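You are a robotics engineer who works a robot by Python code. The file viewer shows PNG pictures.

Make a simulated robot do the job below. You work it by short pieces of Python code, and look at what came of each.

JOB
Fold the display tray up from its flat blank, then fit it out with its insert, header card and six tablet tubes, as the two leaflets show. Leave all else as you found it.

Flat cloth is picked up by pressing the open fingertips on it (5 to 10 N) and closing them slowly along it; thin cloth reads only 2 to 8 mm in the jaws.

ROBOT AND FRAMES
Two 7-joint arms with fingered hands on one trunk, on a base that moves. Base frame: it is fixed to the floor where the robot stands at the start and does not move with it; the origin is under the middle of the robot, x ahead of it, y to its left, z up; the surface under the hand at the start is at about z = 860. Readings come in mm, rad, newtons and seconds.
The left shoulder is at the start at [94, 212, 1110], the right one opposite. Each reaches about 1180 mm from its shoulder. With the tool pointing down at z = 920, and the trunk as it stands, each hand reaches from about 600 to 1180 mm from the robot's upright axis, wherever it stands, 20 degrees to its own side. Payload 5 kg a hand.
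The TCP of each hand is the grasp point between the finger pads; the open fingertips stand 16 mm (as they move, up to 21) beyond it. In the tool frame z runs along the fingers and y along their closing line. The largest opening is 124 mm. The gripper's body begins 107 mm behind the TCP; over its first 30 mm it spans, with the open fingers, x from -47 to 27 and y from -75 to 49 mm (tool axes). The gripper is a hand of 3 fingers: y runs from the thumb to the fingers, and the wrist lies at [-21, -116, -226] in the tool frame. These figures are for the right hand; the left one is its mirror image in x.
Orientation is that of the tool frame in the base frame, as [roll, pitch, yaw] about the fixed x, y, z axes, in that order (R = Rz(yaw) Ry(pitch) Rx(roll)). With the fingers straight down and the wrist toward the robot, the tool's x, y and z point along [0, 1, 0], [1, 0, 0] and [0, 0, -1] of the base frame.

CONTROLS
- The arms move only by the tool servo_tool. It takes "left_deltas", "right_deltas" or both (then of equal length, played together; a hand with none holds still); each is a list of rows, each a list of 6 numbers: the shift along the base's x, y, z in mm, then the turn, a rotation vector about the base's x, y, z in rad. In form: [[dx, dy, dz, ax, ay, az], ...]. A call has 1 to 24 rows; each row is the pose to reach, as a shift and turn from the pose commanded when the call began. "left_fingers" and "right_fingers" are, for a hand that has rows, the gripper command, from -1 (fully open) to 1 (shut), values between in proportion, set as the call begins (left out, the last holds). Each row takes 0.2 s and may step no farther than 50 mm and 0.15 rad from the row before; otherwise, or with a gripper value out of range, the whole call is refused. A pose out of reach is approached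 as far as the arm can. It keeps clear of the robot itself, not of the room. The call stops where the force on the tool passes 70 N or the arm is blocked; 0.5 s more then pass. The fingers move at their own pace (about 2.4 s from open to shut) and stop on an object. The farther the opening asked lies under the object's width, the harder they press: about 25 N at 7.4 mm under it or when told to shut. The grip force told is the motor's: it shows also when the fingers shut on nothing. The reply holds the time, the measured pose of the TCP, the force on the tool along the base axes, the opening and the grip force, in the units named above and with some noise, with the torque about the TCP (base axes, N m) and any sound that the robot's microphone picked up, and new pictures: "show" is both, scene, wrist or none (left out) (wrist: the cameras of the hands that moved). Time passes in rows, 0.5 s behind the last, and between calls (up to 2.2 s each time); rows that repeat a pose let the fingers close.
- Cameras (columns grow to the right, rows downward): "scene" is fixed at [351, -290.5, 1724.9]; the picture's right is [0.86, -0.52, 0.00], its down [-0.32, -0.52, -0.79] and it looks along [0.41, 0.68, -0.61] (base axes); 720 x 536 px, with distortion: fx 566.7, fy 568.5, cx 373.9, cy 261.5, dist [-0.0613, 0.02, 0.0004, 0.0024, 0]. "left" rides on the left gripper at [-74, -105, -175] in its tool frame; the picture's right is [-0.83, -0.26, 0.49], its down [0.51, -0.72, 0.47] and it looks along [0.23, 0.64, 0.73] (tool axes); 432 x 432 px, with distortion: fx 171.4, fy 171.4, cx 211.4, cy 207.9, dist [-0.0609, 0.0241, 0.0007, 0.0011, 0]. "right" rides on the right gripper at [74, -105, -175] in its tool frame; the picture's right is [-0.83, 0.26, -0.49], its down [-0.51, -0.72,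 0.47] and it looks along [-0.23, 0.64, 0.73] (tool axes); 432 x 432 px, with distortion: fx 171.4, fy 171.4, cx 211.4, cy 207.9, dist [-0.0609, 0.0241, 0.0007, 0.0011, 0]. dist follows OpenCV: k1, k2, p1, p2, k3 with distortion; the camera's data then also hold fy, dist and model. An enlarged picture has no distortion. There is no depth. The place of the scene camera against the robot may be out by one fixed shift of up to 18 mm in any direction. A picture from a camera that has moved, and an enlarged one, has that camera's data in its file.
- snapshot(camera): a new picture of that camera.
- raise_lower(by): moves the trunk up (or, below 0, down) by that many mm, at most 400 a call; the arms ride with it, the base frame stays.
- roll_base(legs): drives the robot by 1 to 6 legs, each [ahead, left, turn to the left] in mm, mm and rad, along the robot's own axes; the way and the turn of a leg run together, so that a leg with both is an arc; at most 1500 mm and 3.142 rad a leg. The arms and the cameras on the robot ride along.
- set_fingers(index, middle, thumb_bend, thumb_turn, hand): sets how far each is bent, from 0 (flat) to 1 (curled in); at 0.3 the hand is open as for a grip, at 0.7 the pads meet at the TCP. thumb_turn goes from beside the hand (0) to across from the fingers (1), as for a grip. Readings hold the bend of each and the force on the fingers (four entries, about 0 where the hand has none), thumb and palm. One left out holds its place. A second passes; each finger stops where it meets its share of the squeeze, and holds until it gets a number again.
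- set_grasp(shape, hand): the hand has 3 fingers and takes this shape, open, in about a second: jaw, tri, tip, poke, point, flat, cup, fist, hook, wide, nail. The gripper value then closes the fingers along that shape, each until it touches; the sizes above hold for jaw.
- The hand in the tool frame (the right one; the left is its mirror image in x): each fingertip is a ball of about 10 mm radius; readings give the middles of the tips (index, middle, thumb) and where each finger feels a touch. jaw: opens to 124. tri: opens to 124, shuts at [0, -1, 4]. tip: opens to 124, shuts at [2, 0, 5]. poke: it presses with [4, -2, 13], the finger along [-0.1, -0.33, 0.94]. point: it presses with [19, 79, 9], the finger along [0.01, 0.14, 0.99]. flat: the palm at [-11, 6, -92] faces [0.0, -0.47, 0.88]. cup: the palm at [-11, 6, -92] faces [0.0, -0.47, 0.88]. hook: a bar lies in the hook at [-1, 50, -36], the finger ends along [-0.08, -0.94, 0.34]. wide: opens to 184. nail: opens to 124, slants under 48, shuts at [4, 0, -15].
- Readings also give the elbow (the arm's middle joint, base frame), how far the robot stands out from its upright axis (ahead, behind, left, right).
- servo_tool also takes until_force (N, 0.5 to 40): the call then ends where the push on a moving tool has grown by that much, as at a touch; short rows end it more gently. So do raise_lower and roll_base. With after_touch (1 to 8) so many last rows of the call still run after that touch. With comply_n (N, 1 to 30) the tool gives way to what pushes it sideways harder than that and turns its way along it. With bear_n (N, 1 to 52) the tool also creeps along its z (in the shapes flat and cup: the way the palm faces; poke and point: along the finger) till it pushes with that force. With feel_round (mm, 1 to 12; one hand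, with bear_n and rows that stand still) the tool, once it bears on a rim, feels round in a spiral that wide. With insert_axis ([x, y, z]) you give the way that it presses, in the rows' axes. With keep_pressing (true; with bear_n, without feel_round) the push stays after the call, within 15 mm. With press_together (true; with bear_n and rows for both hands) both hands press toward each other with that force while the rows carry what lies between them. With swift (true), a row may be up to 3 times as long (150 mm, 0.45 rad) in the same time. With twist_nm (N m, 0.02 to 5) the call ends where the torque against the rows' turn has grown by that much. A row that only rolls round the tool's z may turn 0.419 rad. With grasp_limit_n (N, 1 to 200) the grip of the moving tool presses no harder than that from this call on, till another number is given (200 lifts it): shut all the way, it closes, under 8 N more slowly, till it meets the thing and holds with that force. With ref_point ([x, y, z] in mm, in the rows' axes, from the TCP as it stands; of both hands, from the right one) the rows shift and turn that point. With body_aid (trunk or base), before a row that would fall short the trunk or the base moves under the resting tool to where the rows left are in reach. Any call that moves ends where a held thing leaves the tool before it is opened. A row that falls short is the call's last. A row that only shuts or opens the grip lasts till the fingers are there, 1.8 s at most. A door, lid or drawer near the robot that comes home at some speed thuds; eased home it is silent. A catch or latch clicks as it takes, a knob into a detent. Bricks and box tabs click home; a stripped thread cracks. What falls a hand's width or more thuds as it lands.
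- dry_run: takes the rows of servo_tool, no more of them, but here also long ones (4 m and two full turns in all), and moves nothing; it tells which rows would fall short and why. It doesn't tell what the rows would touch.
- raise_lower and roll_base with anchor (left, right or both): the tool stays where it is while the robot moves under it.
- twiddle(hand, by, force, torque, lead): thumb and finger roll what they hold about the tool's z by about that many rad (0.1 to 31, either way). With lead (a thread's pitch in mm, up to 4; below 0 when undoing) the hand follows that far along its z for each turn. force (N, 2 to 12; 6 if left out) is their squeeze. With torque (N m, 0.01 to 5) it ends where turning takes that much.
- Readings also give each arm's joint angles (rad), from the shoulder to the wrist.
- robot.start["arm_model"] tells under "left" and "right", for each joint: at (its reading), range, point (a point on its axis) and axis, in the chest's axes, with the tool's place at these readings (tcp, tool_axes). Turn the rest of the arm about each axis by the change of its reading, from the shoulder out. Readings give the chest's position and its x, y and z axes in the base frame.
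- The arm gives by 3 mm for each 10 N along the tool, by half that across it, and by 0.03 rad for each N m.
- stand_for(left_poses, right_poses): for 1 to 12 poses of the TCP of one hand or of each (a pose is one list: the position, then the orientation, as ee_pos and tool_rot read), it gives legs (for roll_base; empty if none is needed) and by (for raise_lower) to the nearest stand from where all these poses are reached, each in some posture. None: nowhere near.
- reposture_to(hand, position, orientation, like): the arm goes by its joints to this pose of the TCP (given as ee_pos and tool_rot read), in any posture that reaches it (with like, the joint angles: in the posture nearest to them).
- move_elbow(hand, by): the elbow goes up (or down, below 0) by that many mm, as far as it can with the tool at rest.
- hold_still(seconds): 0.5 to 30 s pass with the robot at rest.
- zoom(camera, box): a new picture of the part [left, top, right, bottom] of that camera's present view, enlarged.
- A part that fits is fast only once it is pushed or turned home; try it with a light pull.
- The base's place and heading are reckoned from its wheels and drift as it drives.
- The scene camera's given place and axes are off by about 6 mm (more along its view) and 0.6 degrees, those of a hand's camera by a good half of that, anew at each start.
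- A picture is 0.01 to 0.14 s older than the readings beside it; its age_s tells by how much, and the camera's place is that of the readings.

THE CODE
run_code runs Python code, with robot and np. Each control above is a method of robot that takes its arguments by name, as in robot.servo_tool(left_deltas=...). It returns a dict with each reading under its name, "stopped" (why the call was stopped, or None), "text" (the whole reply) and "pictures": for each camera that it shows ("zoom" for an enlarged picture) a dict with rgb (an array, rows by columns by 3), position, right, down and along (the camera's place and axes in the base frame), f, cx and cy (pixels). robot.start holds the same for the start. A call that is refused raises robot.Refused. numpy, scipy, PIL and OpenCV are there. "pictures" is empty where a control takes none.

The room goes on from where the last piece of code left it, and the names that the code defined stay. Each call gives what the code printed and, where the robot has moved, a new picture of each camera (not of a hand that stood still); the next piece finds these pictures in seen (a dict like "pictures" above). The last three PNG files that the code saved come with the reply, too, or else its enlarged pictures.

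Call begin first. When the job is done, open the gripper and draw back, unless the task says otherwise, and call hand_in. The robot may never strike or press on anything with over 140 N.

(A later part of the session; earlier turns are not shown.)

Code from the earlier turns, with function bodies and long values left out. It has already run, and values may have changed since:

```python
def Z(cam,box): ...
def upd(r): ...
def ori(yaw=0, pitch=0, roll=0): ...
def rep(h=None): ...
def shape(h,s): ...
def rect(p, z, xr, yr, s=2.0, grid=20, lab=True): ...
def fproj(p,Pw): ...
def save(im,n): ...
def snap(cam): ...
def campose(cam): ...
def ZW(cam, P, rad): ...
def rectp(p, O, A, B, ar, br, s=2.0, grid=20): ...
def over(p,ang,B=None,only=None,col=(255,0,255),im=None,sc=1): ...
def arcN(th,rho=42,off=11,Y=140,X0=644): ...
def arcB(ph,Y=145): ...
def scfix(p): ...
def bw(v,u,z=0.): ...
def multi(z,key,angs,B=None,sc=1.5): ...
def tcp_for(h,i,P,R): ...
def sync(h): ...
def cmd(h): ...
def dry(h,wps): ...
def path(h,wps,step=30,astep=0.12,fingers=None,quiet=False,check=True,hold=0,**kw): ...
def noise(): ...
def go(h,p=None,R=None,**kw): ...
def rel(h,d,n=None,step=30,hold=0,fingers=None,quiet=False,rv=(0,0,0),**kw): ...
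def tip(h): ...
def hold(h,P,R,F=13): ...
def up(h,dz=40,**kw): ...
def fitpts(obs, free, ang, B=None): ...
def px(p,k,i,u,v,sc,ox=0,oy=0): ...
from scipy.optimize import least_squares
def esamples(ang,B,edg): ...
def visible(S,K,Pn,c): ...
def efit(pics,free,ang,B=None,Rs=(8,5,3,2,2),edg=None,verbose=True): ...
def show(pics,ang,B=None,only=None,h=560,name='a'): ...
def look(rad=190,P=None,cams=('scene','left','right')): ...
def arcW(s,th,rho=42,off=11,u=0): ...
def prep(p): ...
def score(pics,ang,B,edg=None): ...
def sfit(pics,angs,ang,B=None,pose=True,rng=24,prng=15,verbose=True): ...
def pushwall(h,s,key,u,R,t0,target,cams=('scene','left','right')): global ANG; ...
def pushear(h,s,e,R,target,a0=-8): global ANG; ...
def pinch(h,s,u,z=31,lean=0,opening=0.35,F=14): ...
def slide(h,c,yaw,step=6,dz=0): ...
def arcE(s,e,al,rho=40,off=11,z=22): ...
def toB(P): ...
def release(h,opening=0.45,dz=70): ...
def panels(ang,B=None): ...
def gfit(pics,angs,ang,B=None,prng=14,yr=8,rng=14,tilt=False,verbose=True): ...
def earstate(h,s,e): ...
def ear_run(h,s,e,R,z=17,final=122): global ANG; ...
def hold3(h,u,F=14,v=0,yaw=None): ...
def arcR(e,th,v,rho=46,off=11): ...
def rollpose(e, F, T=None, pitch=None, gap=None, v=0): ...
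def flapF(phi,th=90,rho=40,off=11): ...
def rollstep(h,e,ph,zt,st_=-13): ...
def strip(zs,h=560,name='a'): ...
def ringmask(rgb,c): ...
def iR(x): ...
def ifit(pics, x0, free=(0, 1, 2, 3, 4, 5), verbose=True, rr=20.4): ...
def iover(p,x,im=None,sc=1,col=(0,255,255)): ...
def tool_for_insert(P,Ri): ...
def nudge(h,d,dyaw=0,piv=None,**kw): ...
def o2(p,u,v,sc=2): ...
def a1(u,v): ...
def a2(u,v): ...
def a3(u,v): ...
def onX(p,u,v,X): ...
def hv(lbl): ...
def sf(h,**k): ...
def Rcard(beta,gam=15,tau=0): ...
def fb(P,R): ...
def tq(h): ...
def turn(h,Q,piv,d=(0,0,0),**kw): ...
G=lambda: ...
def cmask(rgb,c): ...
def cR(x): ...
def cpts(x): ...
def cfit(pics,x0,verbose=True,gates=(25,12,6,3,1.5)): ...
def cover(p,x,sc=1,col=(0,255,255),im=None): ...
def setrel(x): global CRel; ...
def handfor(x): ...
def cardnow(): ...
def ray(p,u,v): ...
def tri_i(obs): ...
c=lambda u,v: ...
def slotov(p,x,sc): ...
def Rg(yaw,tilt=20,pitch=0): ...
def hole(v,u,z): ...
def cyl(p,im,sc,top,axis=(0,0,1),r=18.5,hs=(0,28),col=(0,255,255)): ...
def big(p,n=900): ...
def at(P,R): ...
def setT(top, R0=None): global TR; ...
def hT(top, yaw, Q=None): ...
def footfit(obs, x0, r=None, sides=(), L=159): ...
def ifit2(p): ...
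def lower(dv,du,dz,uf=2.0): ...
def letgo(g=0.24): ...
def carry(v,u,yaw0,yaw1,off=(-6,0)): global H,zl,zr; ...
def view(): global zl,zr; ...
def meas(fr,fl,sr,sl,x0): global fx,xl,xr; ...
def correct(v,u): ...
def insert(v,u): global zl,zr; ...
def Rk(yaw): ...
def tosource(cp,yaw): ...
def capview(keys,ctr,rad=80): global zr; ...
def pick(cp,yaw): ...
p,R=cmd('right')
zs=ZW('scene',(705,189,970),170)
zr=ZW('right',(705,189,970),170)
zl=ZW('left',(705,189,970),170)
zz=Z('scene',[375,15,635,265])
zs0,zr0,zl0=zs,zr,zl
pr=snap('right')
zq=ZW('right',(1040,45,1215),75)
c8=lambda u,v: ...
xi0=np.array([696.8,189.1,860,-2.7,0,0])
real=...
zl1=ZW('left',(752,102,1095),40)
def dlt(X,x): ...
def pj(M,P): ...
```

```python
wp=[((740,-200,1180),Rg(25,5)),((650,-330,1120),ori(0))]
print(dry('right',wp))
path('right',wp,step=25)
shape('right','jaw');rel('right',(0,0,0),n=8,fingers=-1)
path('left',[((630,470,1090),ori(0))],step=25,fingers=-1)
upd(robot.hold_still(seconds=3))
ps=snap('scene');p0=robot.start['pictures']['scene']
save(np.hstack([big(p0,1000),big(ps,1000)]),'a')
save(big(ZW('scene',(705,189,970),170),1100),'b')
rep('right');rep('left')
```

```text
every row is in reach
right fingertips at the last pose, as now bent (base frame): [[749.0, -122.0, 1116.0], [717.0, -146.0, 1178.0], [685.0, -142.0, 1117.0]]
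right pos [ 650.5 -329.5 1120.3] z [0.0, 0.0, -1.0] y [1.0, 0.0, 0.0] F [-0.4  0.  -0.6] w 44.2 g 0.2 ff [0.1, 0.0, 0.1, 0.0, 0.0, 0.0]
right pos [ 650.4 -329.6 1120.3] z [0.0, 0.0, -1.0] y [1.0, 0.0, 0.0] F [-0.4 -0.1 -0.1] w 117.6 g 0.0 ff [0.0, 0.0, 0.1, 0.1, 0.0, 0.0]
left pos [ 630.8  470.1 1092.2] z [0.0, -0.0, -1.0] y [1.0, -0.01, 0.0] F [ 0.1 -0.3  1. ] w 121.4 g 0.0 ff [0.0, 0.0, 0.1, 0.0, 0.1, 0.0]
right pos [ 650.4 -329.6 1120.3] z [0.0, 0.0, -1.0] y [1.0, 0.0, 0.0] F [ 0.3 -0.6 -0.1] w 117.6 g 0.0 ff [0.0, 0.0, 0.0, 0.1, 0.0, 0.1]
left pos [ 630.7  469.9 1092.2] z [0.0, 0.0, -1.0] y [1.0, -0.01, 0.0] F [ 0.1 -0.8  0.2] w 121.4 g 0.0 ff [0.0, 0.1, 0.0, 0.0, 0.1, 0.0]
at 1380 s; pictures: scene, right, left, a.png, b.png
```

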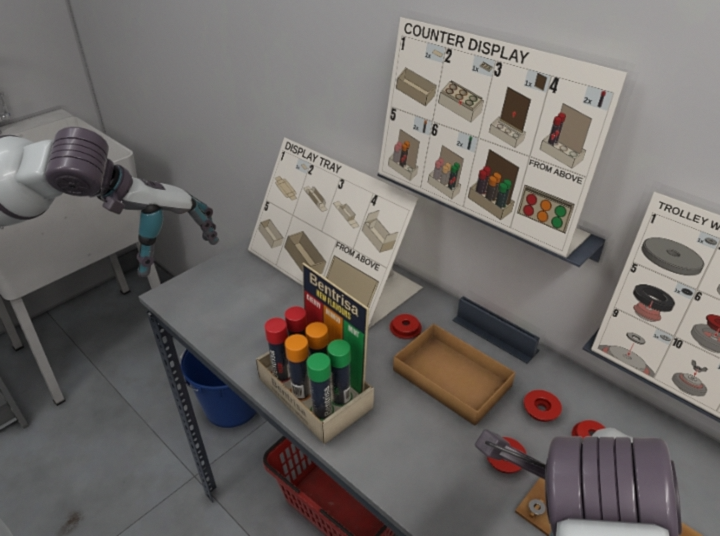

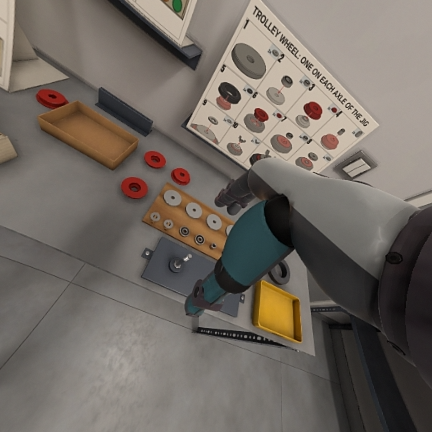

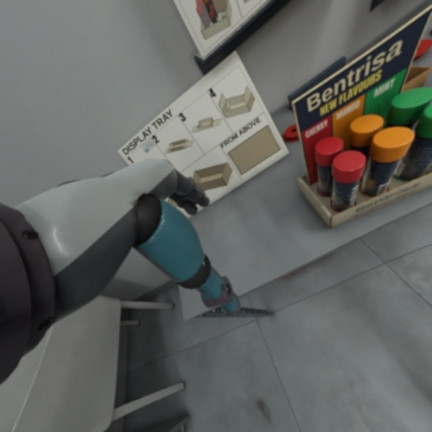

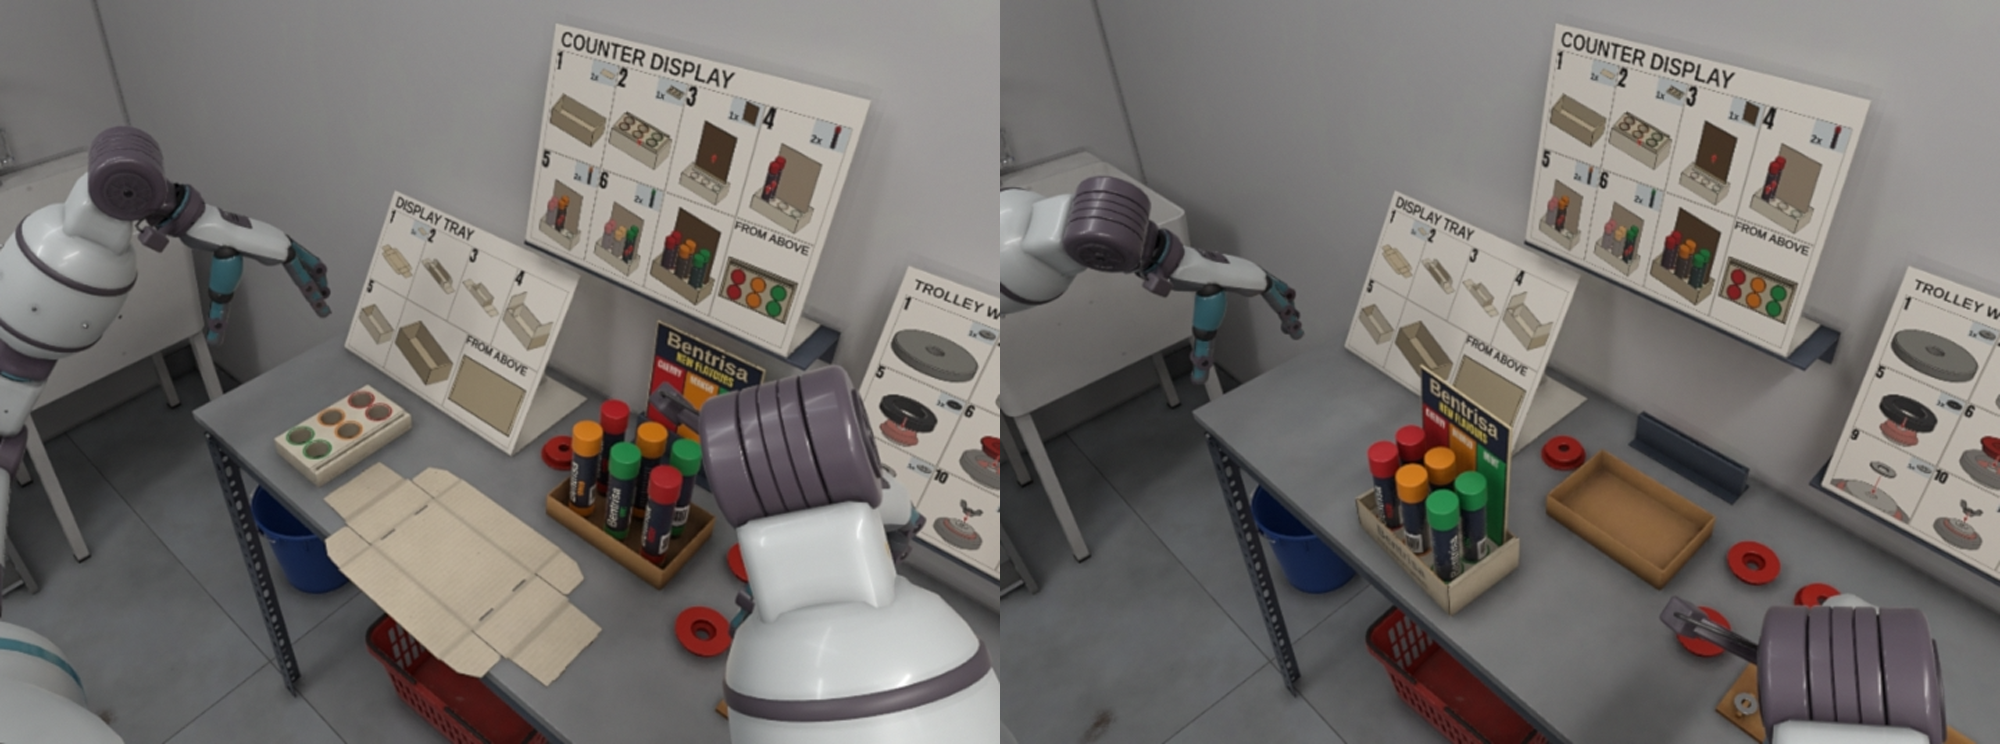

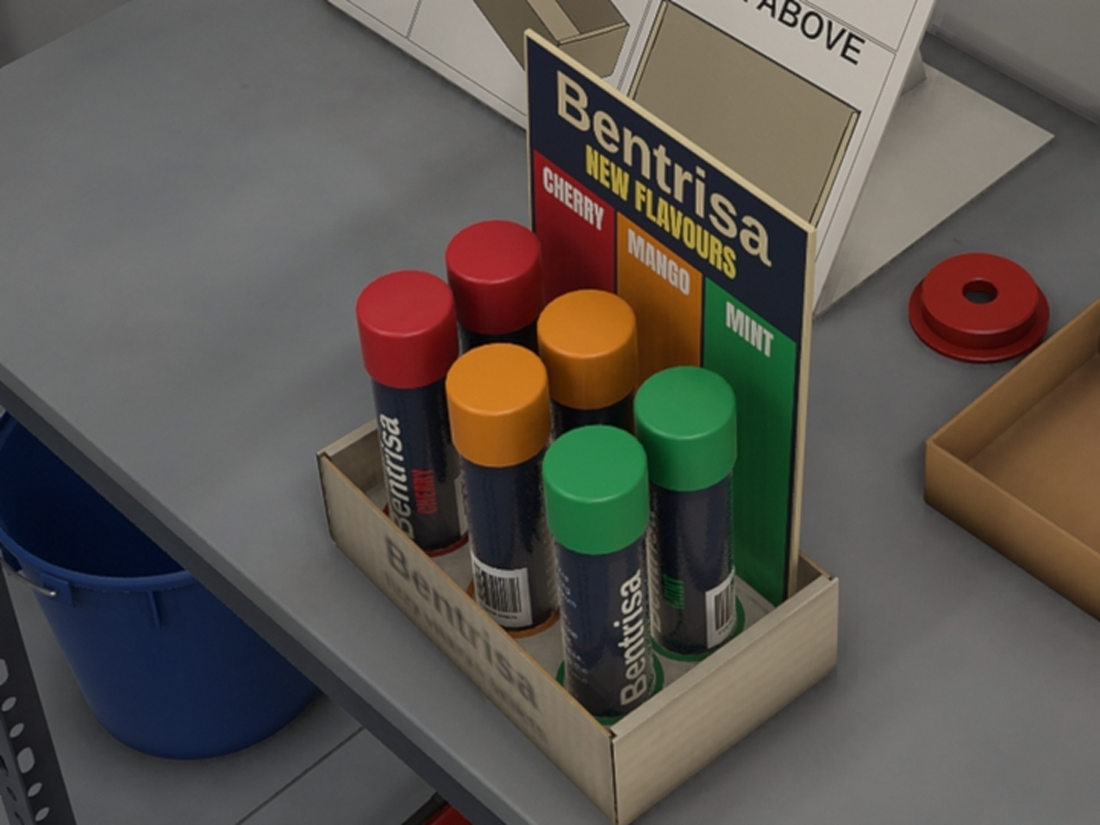

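Request:
hand_in()

```text
Handed in.
```

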